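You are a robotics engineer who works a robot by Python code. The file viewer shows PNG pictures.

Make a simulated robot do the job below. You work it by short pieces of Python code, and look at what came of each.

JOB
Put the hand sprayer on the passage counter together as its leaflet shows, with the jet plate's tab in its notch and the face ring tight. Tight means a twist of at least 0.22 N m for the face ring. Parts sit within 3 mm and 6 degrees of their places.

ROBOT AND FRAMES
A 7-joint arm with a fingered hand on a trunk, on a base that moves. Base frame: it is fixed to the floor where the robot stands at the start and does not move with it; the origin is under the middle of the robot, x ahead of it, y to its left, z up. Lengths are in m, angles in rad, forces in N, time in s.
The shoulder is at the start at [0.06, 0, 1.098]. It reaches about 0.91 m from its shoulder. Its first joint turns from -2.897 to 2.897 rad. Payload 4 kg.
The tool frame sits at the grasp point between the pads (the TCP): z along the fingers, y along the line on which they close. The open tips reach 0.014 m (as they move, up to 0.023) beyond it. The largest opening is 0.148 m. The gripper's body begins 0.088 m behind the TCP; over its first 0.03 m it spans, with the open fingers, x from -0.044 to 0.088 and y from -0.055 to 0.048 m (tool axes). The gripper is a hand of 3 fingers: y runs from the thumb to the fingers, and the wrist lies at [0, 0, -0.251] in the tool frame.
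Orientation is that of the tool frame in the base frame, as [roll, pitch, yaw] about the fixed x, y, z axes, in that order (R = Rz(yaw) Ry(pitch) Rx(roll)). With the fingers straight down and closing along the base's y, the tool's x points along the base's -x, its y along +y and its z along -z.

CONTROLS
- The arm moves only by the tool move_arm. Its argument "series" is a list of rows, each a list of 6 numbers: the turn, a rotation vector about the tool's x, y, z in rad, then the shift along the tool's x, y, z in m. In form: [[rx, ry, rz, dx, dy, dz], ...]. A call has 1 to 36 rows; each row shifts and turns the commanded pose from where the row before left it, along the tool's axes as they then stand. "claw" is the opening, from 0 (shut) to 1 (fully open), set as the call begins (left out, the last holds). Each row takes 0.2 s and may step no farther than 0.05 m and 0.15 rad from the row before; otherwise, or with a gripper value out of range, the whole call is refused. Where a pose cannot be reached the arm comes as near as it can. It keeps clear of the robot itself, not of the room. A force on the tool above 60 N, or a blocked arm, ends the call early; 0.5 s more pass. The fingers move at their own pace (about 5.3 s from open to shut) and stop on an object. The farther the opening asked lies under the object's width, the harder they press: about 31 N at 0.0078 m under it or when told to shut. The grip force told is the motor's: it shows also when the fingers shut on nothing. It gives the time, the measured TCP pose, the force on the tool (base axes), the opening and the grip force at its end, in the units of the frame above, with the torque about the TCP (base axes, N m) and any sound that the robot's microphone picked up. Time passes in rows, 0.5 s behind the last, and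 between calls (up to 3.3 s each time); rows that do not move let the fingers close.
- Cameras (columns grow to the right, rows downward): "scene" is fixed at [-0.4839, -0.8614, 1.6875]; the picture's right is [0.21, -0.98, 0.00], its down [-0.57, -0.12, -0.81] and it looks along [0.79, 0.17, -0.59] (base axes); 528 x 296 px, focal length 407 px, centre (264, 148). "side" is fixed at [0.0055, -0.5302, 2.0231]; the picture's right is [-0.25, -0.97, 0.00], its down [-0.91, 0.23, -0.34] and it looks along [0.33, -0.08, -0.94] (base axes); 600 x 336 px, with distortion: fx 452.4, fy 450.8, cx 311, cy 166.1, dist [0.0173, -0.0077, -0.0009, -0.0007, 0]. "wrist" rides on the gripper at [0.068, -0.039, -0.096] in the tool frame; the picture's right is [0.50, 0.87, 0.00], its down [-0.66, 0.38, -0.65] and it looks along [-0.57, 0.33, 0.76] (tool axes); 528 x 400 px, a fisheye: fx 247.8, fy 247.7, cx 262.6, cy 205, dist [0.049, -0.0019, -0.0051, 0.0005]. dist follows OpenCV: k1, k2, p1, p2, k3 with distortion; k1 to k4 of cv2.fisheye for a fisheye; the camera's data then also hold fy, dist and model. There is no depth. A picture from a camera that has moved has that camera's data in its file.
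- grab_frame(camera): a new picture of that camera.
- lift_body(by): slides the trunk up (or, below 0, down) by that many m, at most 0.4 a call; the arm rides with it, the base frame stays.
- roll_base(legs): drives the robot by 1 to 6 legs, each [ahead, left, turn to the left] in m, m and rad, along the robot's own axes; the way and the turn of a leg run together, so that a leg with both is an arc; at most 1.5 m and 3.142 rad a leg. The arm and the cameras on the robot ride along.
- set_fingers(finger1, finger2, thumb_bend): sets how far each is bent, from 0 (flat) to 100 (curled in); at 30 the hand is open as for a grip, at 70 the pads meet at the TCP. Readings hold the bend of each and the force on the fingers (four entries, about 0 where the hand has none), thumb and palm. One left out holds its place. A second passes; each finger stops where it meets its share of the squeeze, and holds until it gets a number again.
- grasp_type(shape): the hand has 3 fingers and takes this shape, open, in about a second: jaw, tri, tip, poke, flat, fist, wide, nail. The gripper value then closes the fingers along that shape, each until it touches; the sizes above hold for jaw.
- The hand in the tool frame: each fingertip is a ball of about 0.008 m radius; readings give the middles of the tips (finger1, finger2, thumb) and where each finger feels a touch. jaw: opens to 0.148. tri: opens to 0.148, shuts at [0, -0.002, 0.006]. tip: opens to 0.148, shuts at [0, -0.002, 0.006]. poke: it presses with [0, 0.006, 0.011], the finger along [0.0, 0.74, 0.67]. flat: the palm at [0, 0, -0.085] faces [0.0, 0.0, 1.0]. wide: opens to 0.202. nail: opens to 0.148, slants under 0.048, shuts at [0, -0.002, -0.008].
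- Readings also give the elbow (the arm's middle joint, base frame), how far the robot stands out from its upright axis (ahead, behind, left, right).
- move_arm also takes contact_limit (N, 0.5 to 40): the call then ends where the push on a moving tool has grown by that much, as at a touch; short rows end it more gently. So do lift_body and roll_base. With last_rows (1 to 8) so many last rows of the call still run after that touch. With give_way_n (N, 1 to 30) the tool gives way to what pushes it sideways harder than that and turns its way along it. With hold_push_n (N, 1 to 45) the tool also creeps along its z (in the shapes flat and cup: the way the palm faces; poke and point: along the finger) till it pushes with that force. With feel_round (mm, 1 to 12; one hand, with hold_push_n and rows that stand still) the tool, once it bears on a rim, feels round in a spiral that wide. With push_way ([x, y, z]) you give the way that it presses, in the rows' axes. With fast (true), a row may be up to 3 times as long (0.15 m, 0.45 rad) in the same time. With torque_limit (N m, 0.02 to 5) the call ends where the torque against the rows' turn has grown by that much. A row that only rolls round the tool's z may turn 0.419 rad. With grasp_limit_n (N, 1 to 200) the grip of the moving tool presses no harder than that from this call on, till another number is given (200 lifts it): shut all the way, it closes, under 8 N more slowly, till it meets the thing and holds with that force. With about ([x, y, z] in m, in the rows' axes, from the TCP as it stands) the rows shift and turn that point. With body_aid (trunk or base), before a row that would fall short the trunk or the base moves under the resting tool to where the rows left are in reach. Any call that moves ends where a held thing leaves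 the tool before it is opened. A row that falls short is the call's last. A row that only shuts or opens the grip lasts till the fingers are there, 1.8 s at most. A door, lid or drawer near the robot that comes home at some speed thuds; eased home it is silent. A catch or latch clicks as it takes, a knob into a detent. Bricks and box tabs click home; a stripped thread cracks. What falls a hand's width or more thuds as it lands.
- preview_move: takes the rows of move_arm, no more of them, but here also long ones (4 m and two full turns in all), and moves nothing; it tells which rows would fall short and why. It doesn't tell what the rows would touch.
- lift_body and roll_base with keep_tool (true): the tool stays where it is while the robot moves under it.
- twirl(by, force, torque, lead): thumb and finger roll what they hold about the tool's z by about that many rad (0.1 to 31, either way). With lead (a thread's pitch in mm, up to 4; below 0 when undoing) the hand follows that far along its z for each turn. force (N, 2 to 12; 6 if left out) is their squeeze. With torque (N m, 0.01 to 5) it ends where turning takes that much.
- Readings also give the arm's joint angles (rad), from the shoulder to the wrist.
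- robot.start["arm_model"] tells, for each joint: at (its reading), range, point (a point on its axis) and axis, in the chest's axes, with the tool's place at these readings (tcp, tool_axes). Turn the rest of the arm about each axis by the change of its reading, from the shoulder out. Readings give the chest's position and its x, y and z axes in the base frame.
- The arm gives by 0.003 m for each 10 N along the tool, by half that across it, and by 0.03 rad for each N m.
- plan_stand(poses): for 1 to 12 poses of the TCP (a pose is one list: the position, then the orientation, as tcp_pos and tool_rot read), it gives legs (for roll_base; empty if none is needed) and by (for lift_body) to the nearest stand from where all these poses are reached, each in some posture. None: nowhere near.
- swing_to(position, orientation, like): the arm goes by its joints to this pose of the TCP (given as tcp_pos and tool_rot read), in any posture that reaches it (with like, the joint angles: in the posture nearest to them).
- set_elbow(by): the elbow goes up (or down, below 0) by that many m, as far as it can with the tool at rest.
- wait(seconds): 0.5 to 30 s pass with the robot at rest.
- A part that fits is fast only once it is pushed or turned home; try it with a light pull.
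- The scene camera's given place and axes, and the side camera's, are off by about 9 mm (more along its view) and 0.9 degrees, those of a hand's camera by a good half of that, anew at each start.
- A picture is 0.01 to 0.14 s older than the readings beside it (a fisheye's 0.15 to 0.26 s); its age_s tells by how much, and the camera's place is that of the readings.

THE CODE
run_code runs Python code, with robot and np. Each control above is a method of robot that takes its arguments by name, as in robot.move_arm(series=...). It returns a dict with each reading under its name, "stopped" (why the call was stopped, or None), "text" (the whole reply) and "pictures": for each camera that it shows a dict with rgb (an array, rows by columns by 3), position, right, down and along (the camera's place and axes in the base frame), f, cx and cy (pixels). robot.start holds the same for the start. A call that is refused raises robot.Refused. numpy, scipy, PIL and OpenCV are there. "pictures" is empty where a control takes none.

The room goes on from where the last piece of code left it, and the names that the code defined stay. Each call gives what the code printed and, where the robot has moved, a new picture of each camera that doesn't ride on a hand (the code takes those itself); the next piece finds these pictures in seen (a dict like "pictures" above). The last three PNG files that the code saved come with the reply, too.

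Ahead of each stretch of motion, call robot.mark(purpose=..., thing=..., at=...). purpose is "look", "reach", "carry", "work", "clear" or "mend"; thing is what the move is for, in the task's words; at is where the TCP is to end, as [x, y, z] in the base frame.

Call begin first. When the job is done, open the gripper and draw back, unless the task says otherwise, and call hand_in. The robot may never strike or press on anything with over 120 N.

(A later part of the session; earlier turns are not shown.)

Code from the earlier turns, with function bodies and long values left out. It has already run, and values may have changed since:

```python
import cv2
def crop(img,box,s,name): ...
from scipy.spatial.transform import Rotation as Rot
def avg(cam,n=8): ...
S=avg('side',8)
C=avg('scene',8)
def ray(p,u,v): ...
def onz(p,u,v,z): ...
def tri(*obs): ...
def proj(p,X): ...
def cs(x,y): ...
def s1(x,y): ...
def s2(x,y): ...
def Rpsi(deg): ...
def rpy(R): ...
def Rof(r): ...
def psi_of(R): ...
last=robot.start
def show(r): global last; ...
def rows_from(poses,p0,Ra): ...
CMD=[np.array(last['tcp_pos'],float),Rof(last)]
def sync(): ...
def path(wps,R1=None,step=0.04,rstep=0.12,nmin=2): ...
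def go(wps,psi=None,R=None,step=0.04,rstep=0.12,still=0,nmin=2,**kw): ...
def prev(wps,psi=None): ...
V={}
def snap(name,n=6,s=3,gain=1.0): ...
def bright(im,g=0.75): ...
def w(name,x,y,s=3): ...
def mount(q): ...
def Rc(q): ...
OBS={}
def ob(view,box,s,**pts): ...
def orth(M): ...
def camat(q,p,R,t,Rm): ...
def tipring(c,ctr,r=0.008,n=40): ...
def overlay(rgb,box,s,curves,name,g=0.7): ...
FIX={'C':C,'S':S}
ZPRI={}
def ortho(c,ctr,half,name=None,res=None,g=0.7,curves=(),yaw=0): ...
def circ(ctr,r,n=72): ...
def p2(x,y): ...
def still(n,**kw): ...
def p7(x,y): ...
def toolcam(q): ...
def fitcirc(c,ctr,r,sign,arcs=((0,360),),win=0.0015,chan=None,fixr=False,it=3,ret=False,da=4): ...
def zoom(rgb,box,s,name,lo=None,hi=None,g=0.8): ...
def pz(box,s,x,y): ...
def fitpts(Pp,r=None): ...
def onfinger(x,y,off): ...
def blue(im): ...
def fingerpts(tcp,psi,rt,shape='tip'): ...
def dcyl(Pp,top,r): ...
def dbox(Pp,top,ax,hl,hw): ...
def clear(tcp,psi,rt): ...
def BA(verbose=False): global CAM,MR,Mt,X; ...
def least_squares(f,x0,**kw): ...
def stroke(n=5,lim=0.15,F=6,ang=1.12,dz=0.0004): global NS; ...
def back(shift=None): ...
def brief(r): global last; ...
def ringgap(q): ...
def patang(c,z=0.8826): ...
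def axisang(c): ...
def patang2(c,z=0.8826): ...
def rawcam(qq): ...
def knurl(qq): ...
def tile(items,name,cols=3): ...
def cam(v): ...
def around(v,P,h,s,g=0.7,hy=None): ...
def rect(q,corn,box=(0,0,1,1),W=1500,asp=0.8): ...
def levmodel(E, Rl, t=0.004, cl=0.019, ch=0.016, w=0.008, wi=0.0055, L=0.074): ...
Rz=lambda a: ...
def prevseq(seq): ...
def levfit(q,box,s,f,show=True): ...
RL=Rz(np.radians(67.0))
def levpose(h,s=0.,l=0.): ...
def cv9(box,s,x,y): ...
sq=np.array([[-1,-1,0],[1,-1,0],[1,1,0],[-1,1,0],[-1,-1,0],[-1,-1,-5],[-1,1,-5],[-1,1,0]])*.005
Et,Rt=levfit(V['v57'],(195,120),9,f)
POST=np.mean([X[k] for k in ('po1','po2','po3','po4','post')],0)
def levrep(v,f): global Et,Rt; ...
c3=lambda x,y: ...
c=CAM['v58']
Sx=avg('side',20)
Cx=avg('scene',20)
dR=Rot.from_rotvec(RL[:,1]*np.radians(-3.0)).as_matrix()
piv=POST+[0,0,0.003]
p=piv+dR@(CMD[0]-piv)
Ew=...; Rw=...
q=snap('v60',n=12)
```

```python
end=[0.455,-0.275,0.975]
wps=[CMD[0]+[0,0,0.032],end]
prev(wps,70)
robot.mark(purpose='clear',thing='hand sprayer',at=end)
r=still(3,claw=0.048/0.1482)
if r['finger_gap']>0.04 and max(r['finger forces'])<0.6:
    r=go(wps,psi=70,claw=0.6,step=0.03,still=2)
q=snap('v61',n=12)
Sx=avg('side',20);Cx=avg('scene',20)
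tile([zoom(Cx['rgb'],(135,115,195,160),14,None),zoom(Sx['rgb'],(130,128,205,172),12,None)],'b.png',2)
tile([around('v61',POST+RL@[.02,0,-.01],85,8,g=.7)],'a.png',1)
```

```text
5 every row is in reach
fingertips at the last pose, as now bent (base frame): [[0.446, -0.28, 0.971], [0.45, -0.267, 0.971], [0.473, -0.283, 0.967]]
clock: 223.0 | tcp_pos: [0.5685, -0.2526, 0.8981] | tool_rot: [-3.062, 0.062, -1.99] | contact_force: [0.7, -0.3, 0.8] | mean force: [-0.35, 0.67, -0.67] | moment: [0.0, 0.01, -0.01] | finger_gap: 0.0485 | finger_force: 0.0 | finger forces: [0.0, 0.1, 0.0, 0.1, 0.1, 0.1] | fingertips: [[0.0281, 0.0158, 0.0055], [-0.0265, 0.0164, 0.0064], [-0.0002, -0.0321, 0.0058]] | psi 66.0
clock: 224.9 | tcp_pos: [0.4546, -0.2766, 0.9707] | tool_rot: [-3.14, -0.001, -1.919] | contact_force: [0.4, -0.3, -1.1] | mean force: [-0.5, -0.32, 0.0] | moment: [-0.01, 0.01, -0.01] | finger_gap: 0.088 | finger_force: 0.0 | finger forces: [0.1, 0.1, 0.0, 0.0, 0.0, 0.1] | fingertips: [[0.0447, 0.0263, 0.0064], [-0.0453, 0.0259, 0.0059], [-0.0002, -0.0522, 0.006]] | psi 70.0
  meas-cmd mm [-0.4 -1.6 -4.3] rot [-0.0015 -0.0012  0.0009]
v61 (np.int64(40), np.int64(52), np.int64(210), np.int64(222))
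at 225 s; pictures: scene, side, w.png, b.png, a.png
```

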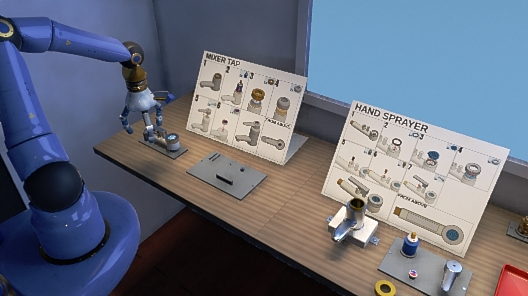

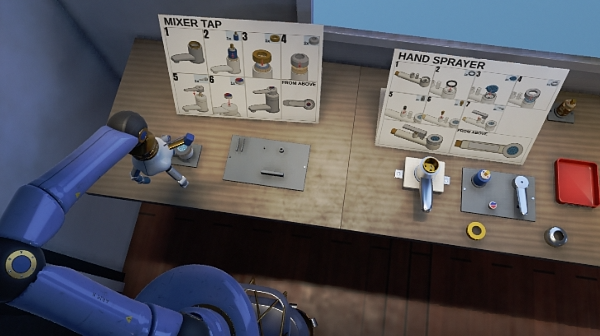

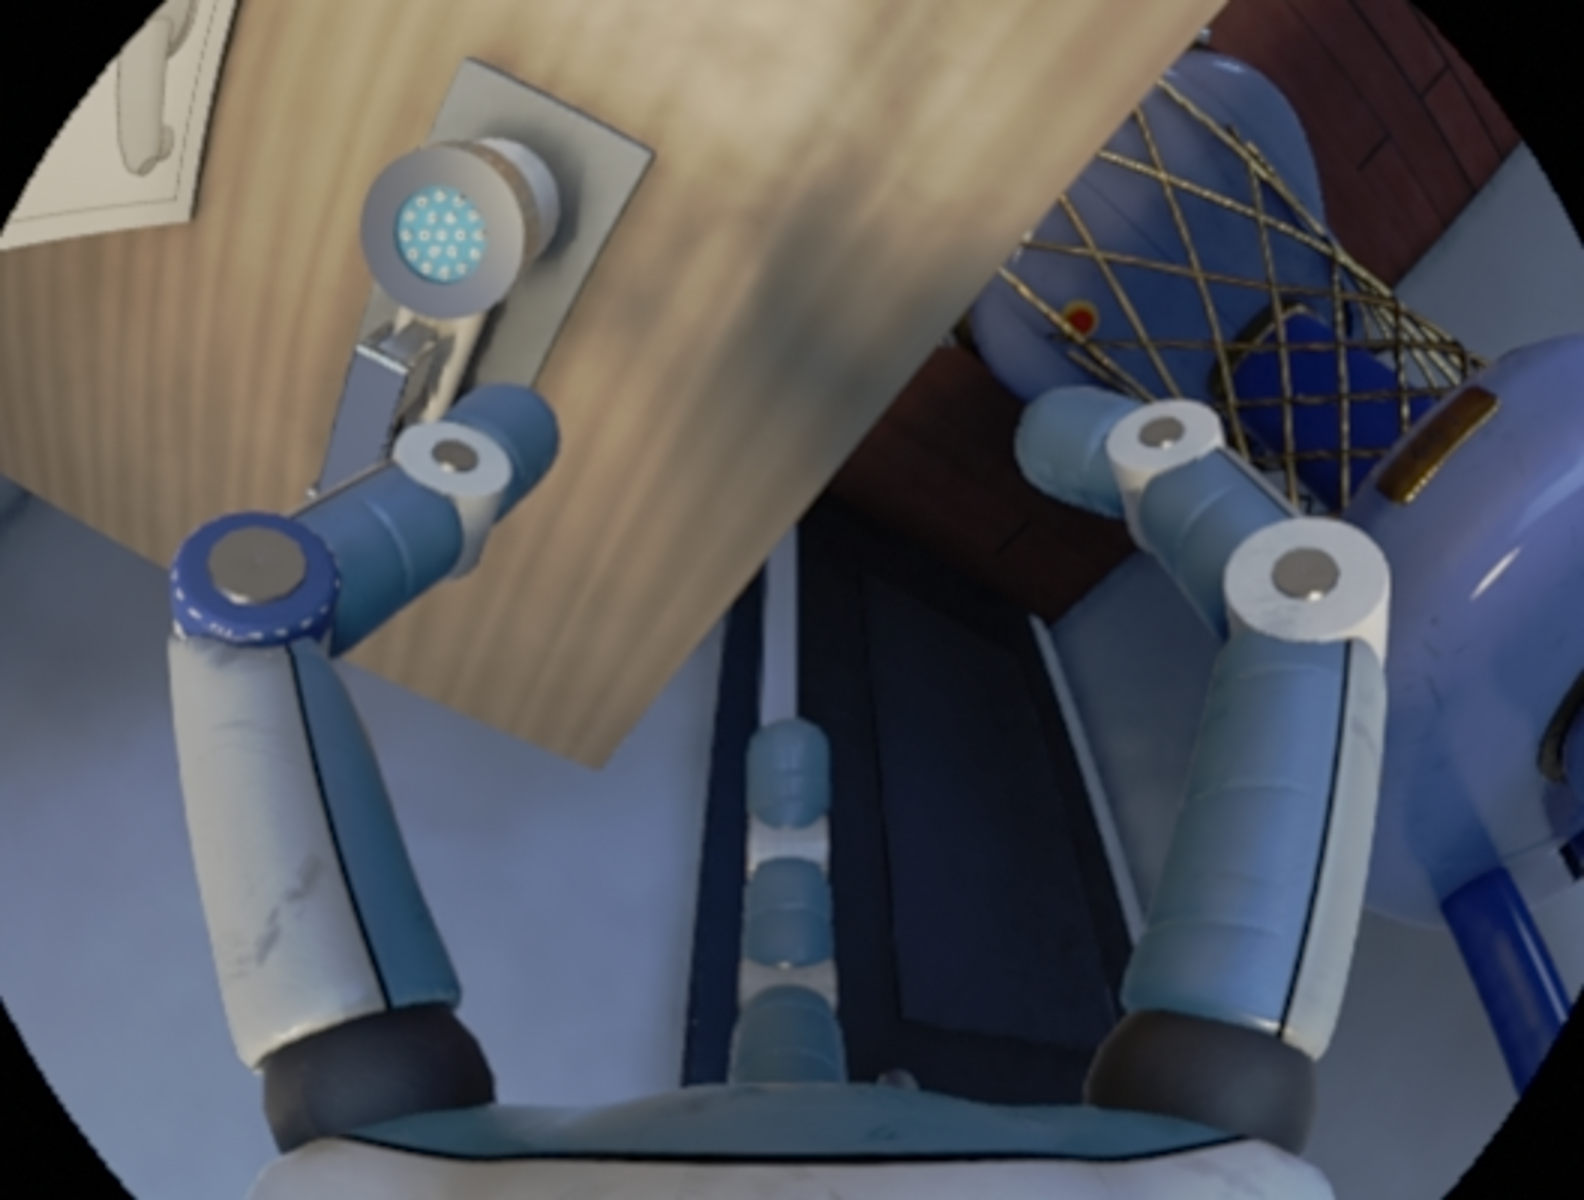

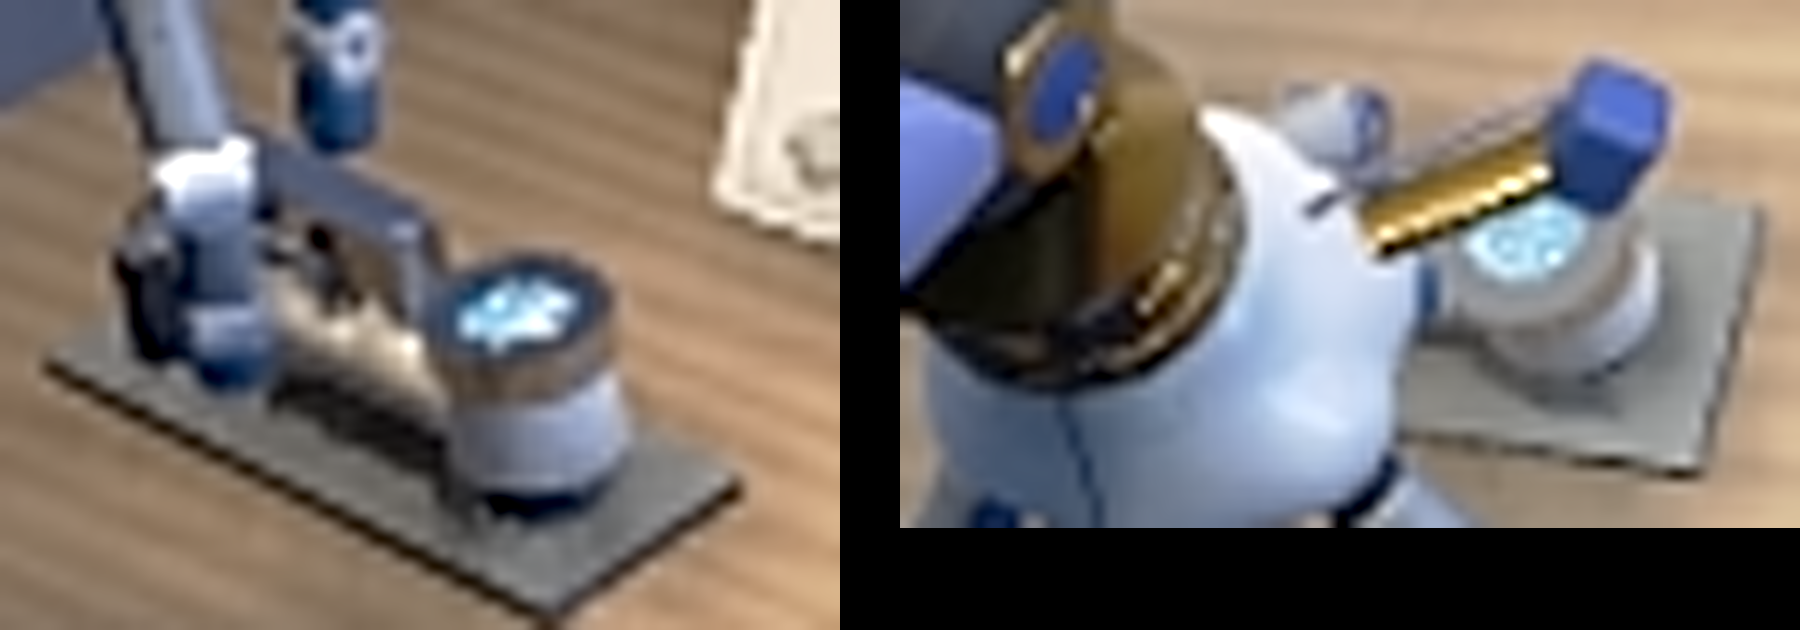

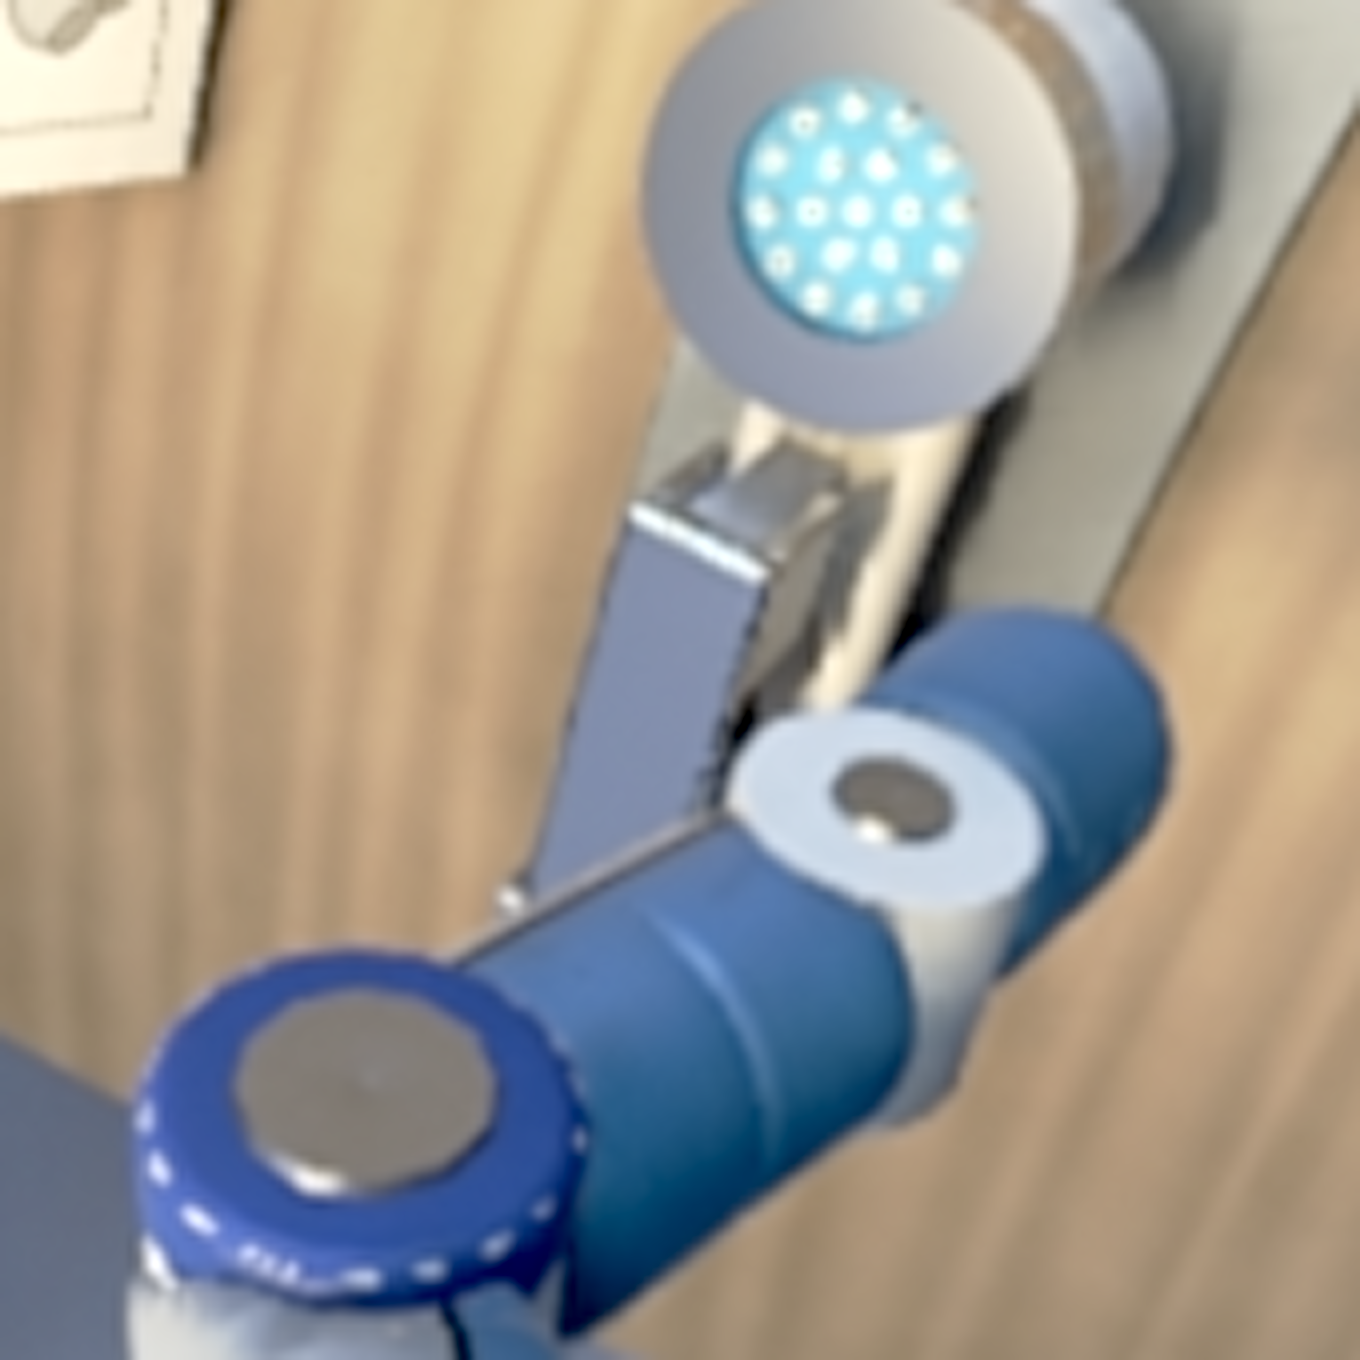

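```python
ob('v61',(0,0),3,pl_br=(468,57),pl_fr=(657,153),lf1=(192,219));ob('v61',(40,52),8,jetc=(858,212))
BA();c=CAM['v61']
Eg=POST+RL@[-0.0068,0,0.0055]
overlay(V['v61']['rgb'],(85,85,175,185),11,[proj(c,m) for m in levmodel(Eg,RL,t=.005,cl=.018,ch=.0155)],'a.png',g=0.7)
for u in ((630,510),(765,580),(530,885)): print((RL.T@(onz(c,*pz((40,52),8,*u),Eg[2])-X['jetc'])*1e3).round(1))
print('jet pattern vs axis',patang2(c,0.884)-67)
up2=lambda a:cv2.resize(a.clip(0,255).astype(np.uint8),None,fx=1.5,fy=1.5,interpolation=cv2.INTER_CUBIC)
tile([up2(S['rgb']),up2(Sx['rgb']),up2(C['rgb']),up2(Cx['rgb'])],'b.png',2)
cC=dict(CAM['C'] if 'C' in CAM else CAM[list(FIX)[-1]]);print(list(FIX))
cC=[CAM[k] for k in FIX if FIX[k]['rgb'].shape[1]==528][0]
overlay(Cx['rgb'],(135,115,195,160),18,[proj(cC,m) for m in levmodel(Eg,RL,t=.005,cl=.018,ch=.0155)[::3]]+[proj(cC,X['bore']+[0,0,.002])],'c.png',g=0.7)
```

```text
cost 421 920 mount [ 0.2 -1.2 -3.9  4.1  2.4 -7.9]
[35.2 -8.3 11.5]
[35.3  8.  11.5]
[86.6 -8.4 11.5]
jet pattern vs axis -3.799999999999997
['C', 'S']
at 225 s; pictures: a.png, b.png, c.png
```

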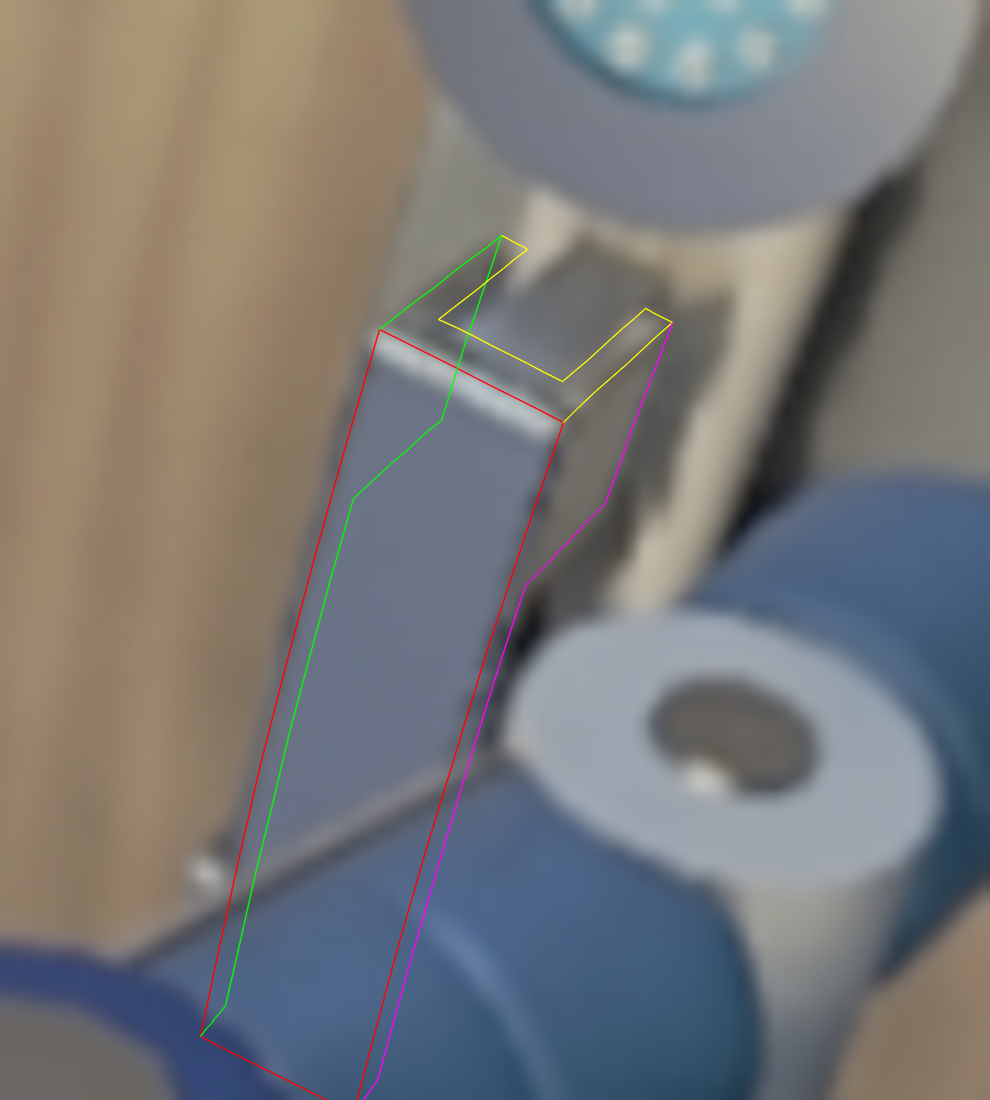

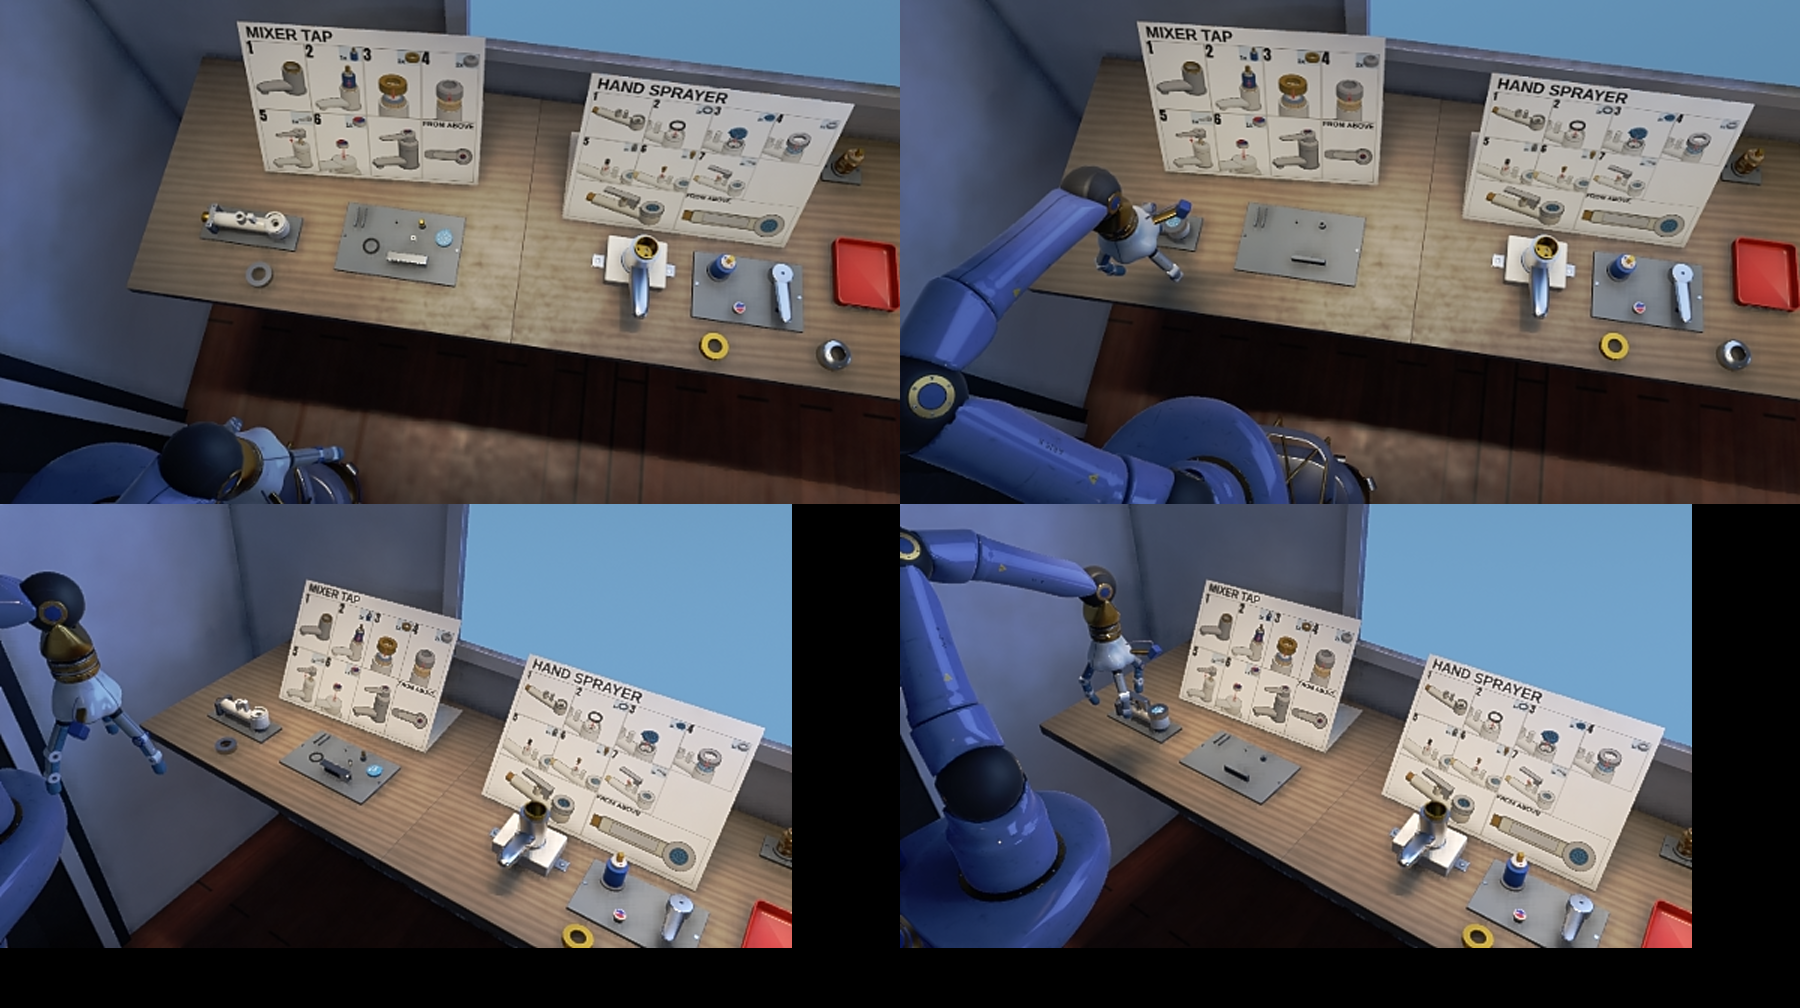

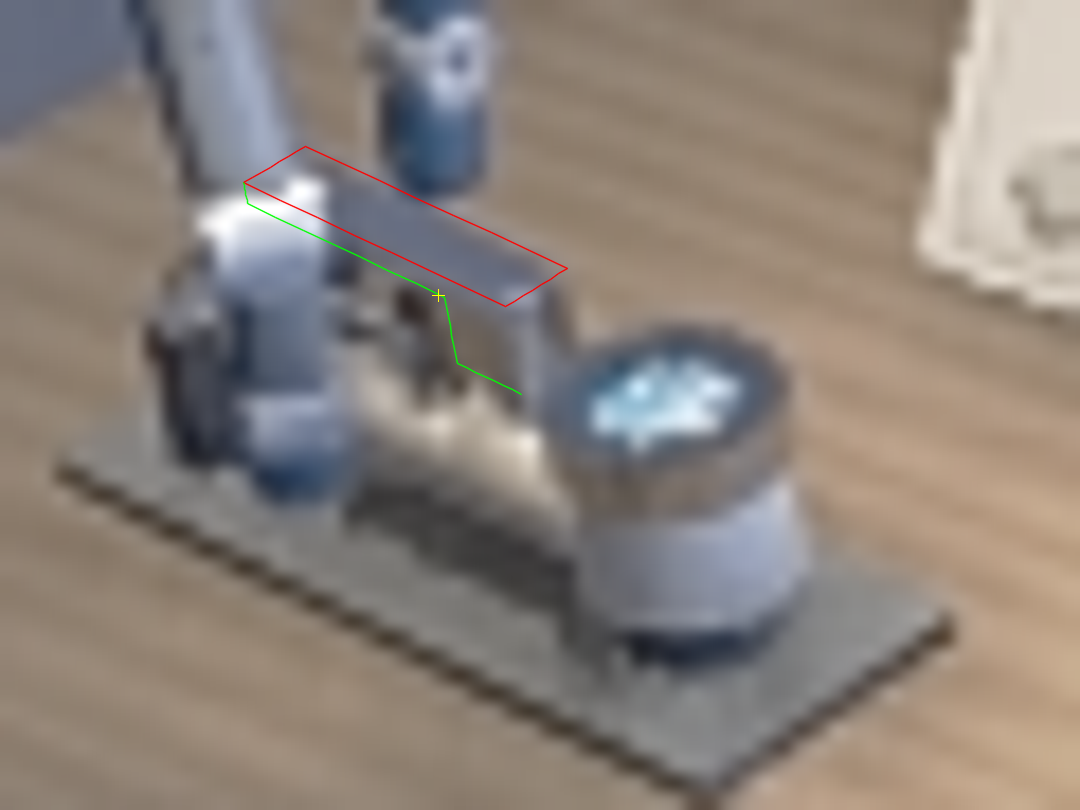

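Request:
hand_in()

```text
Handed in.
```

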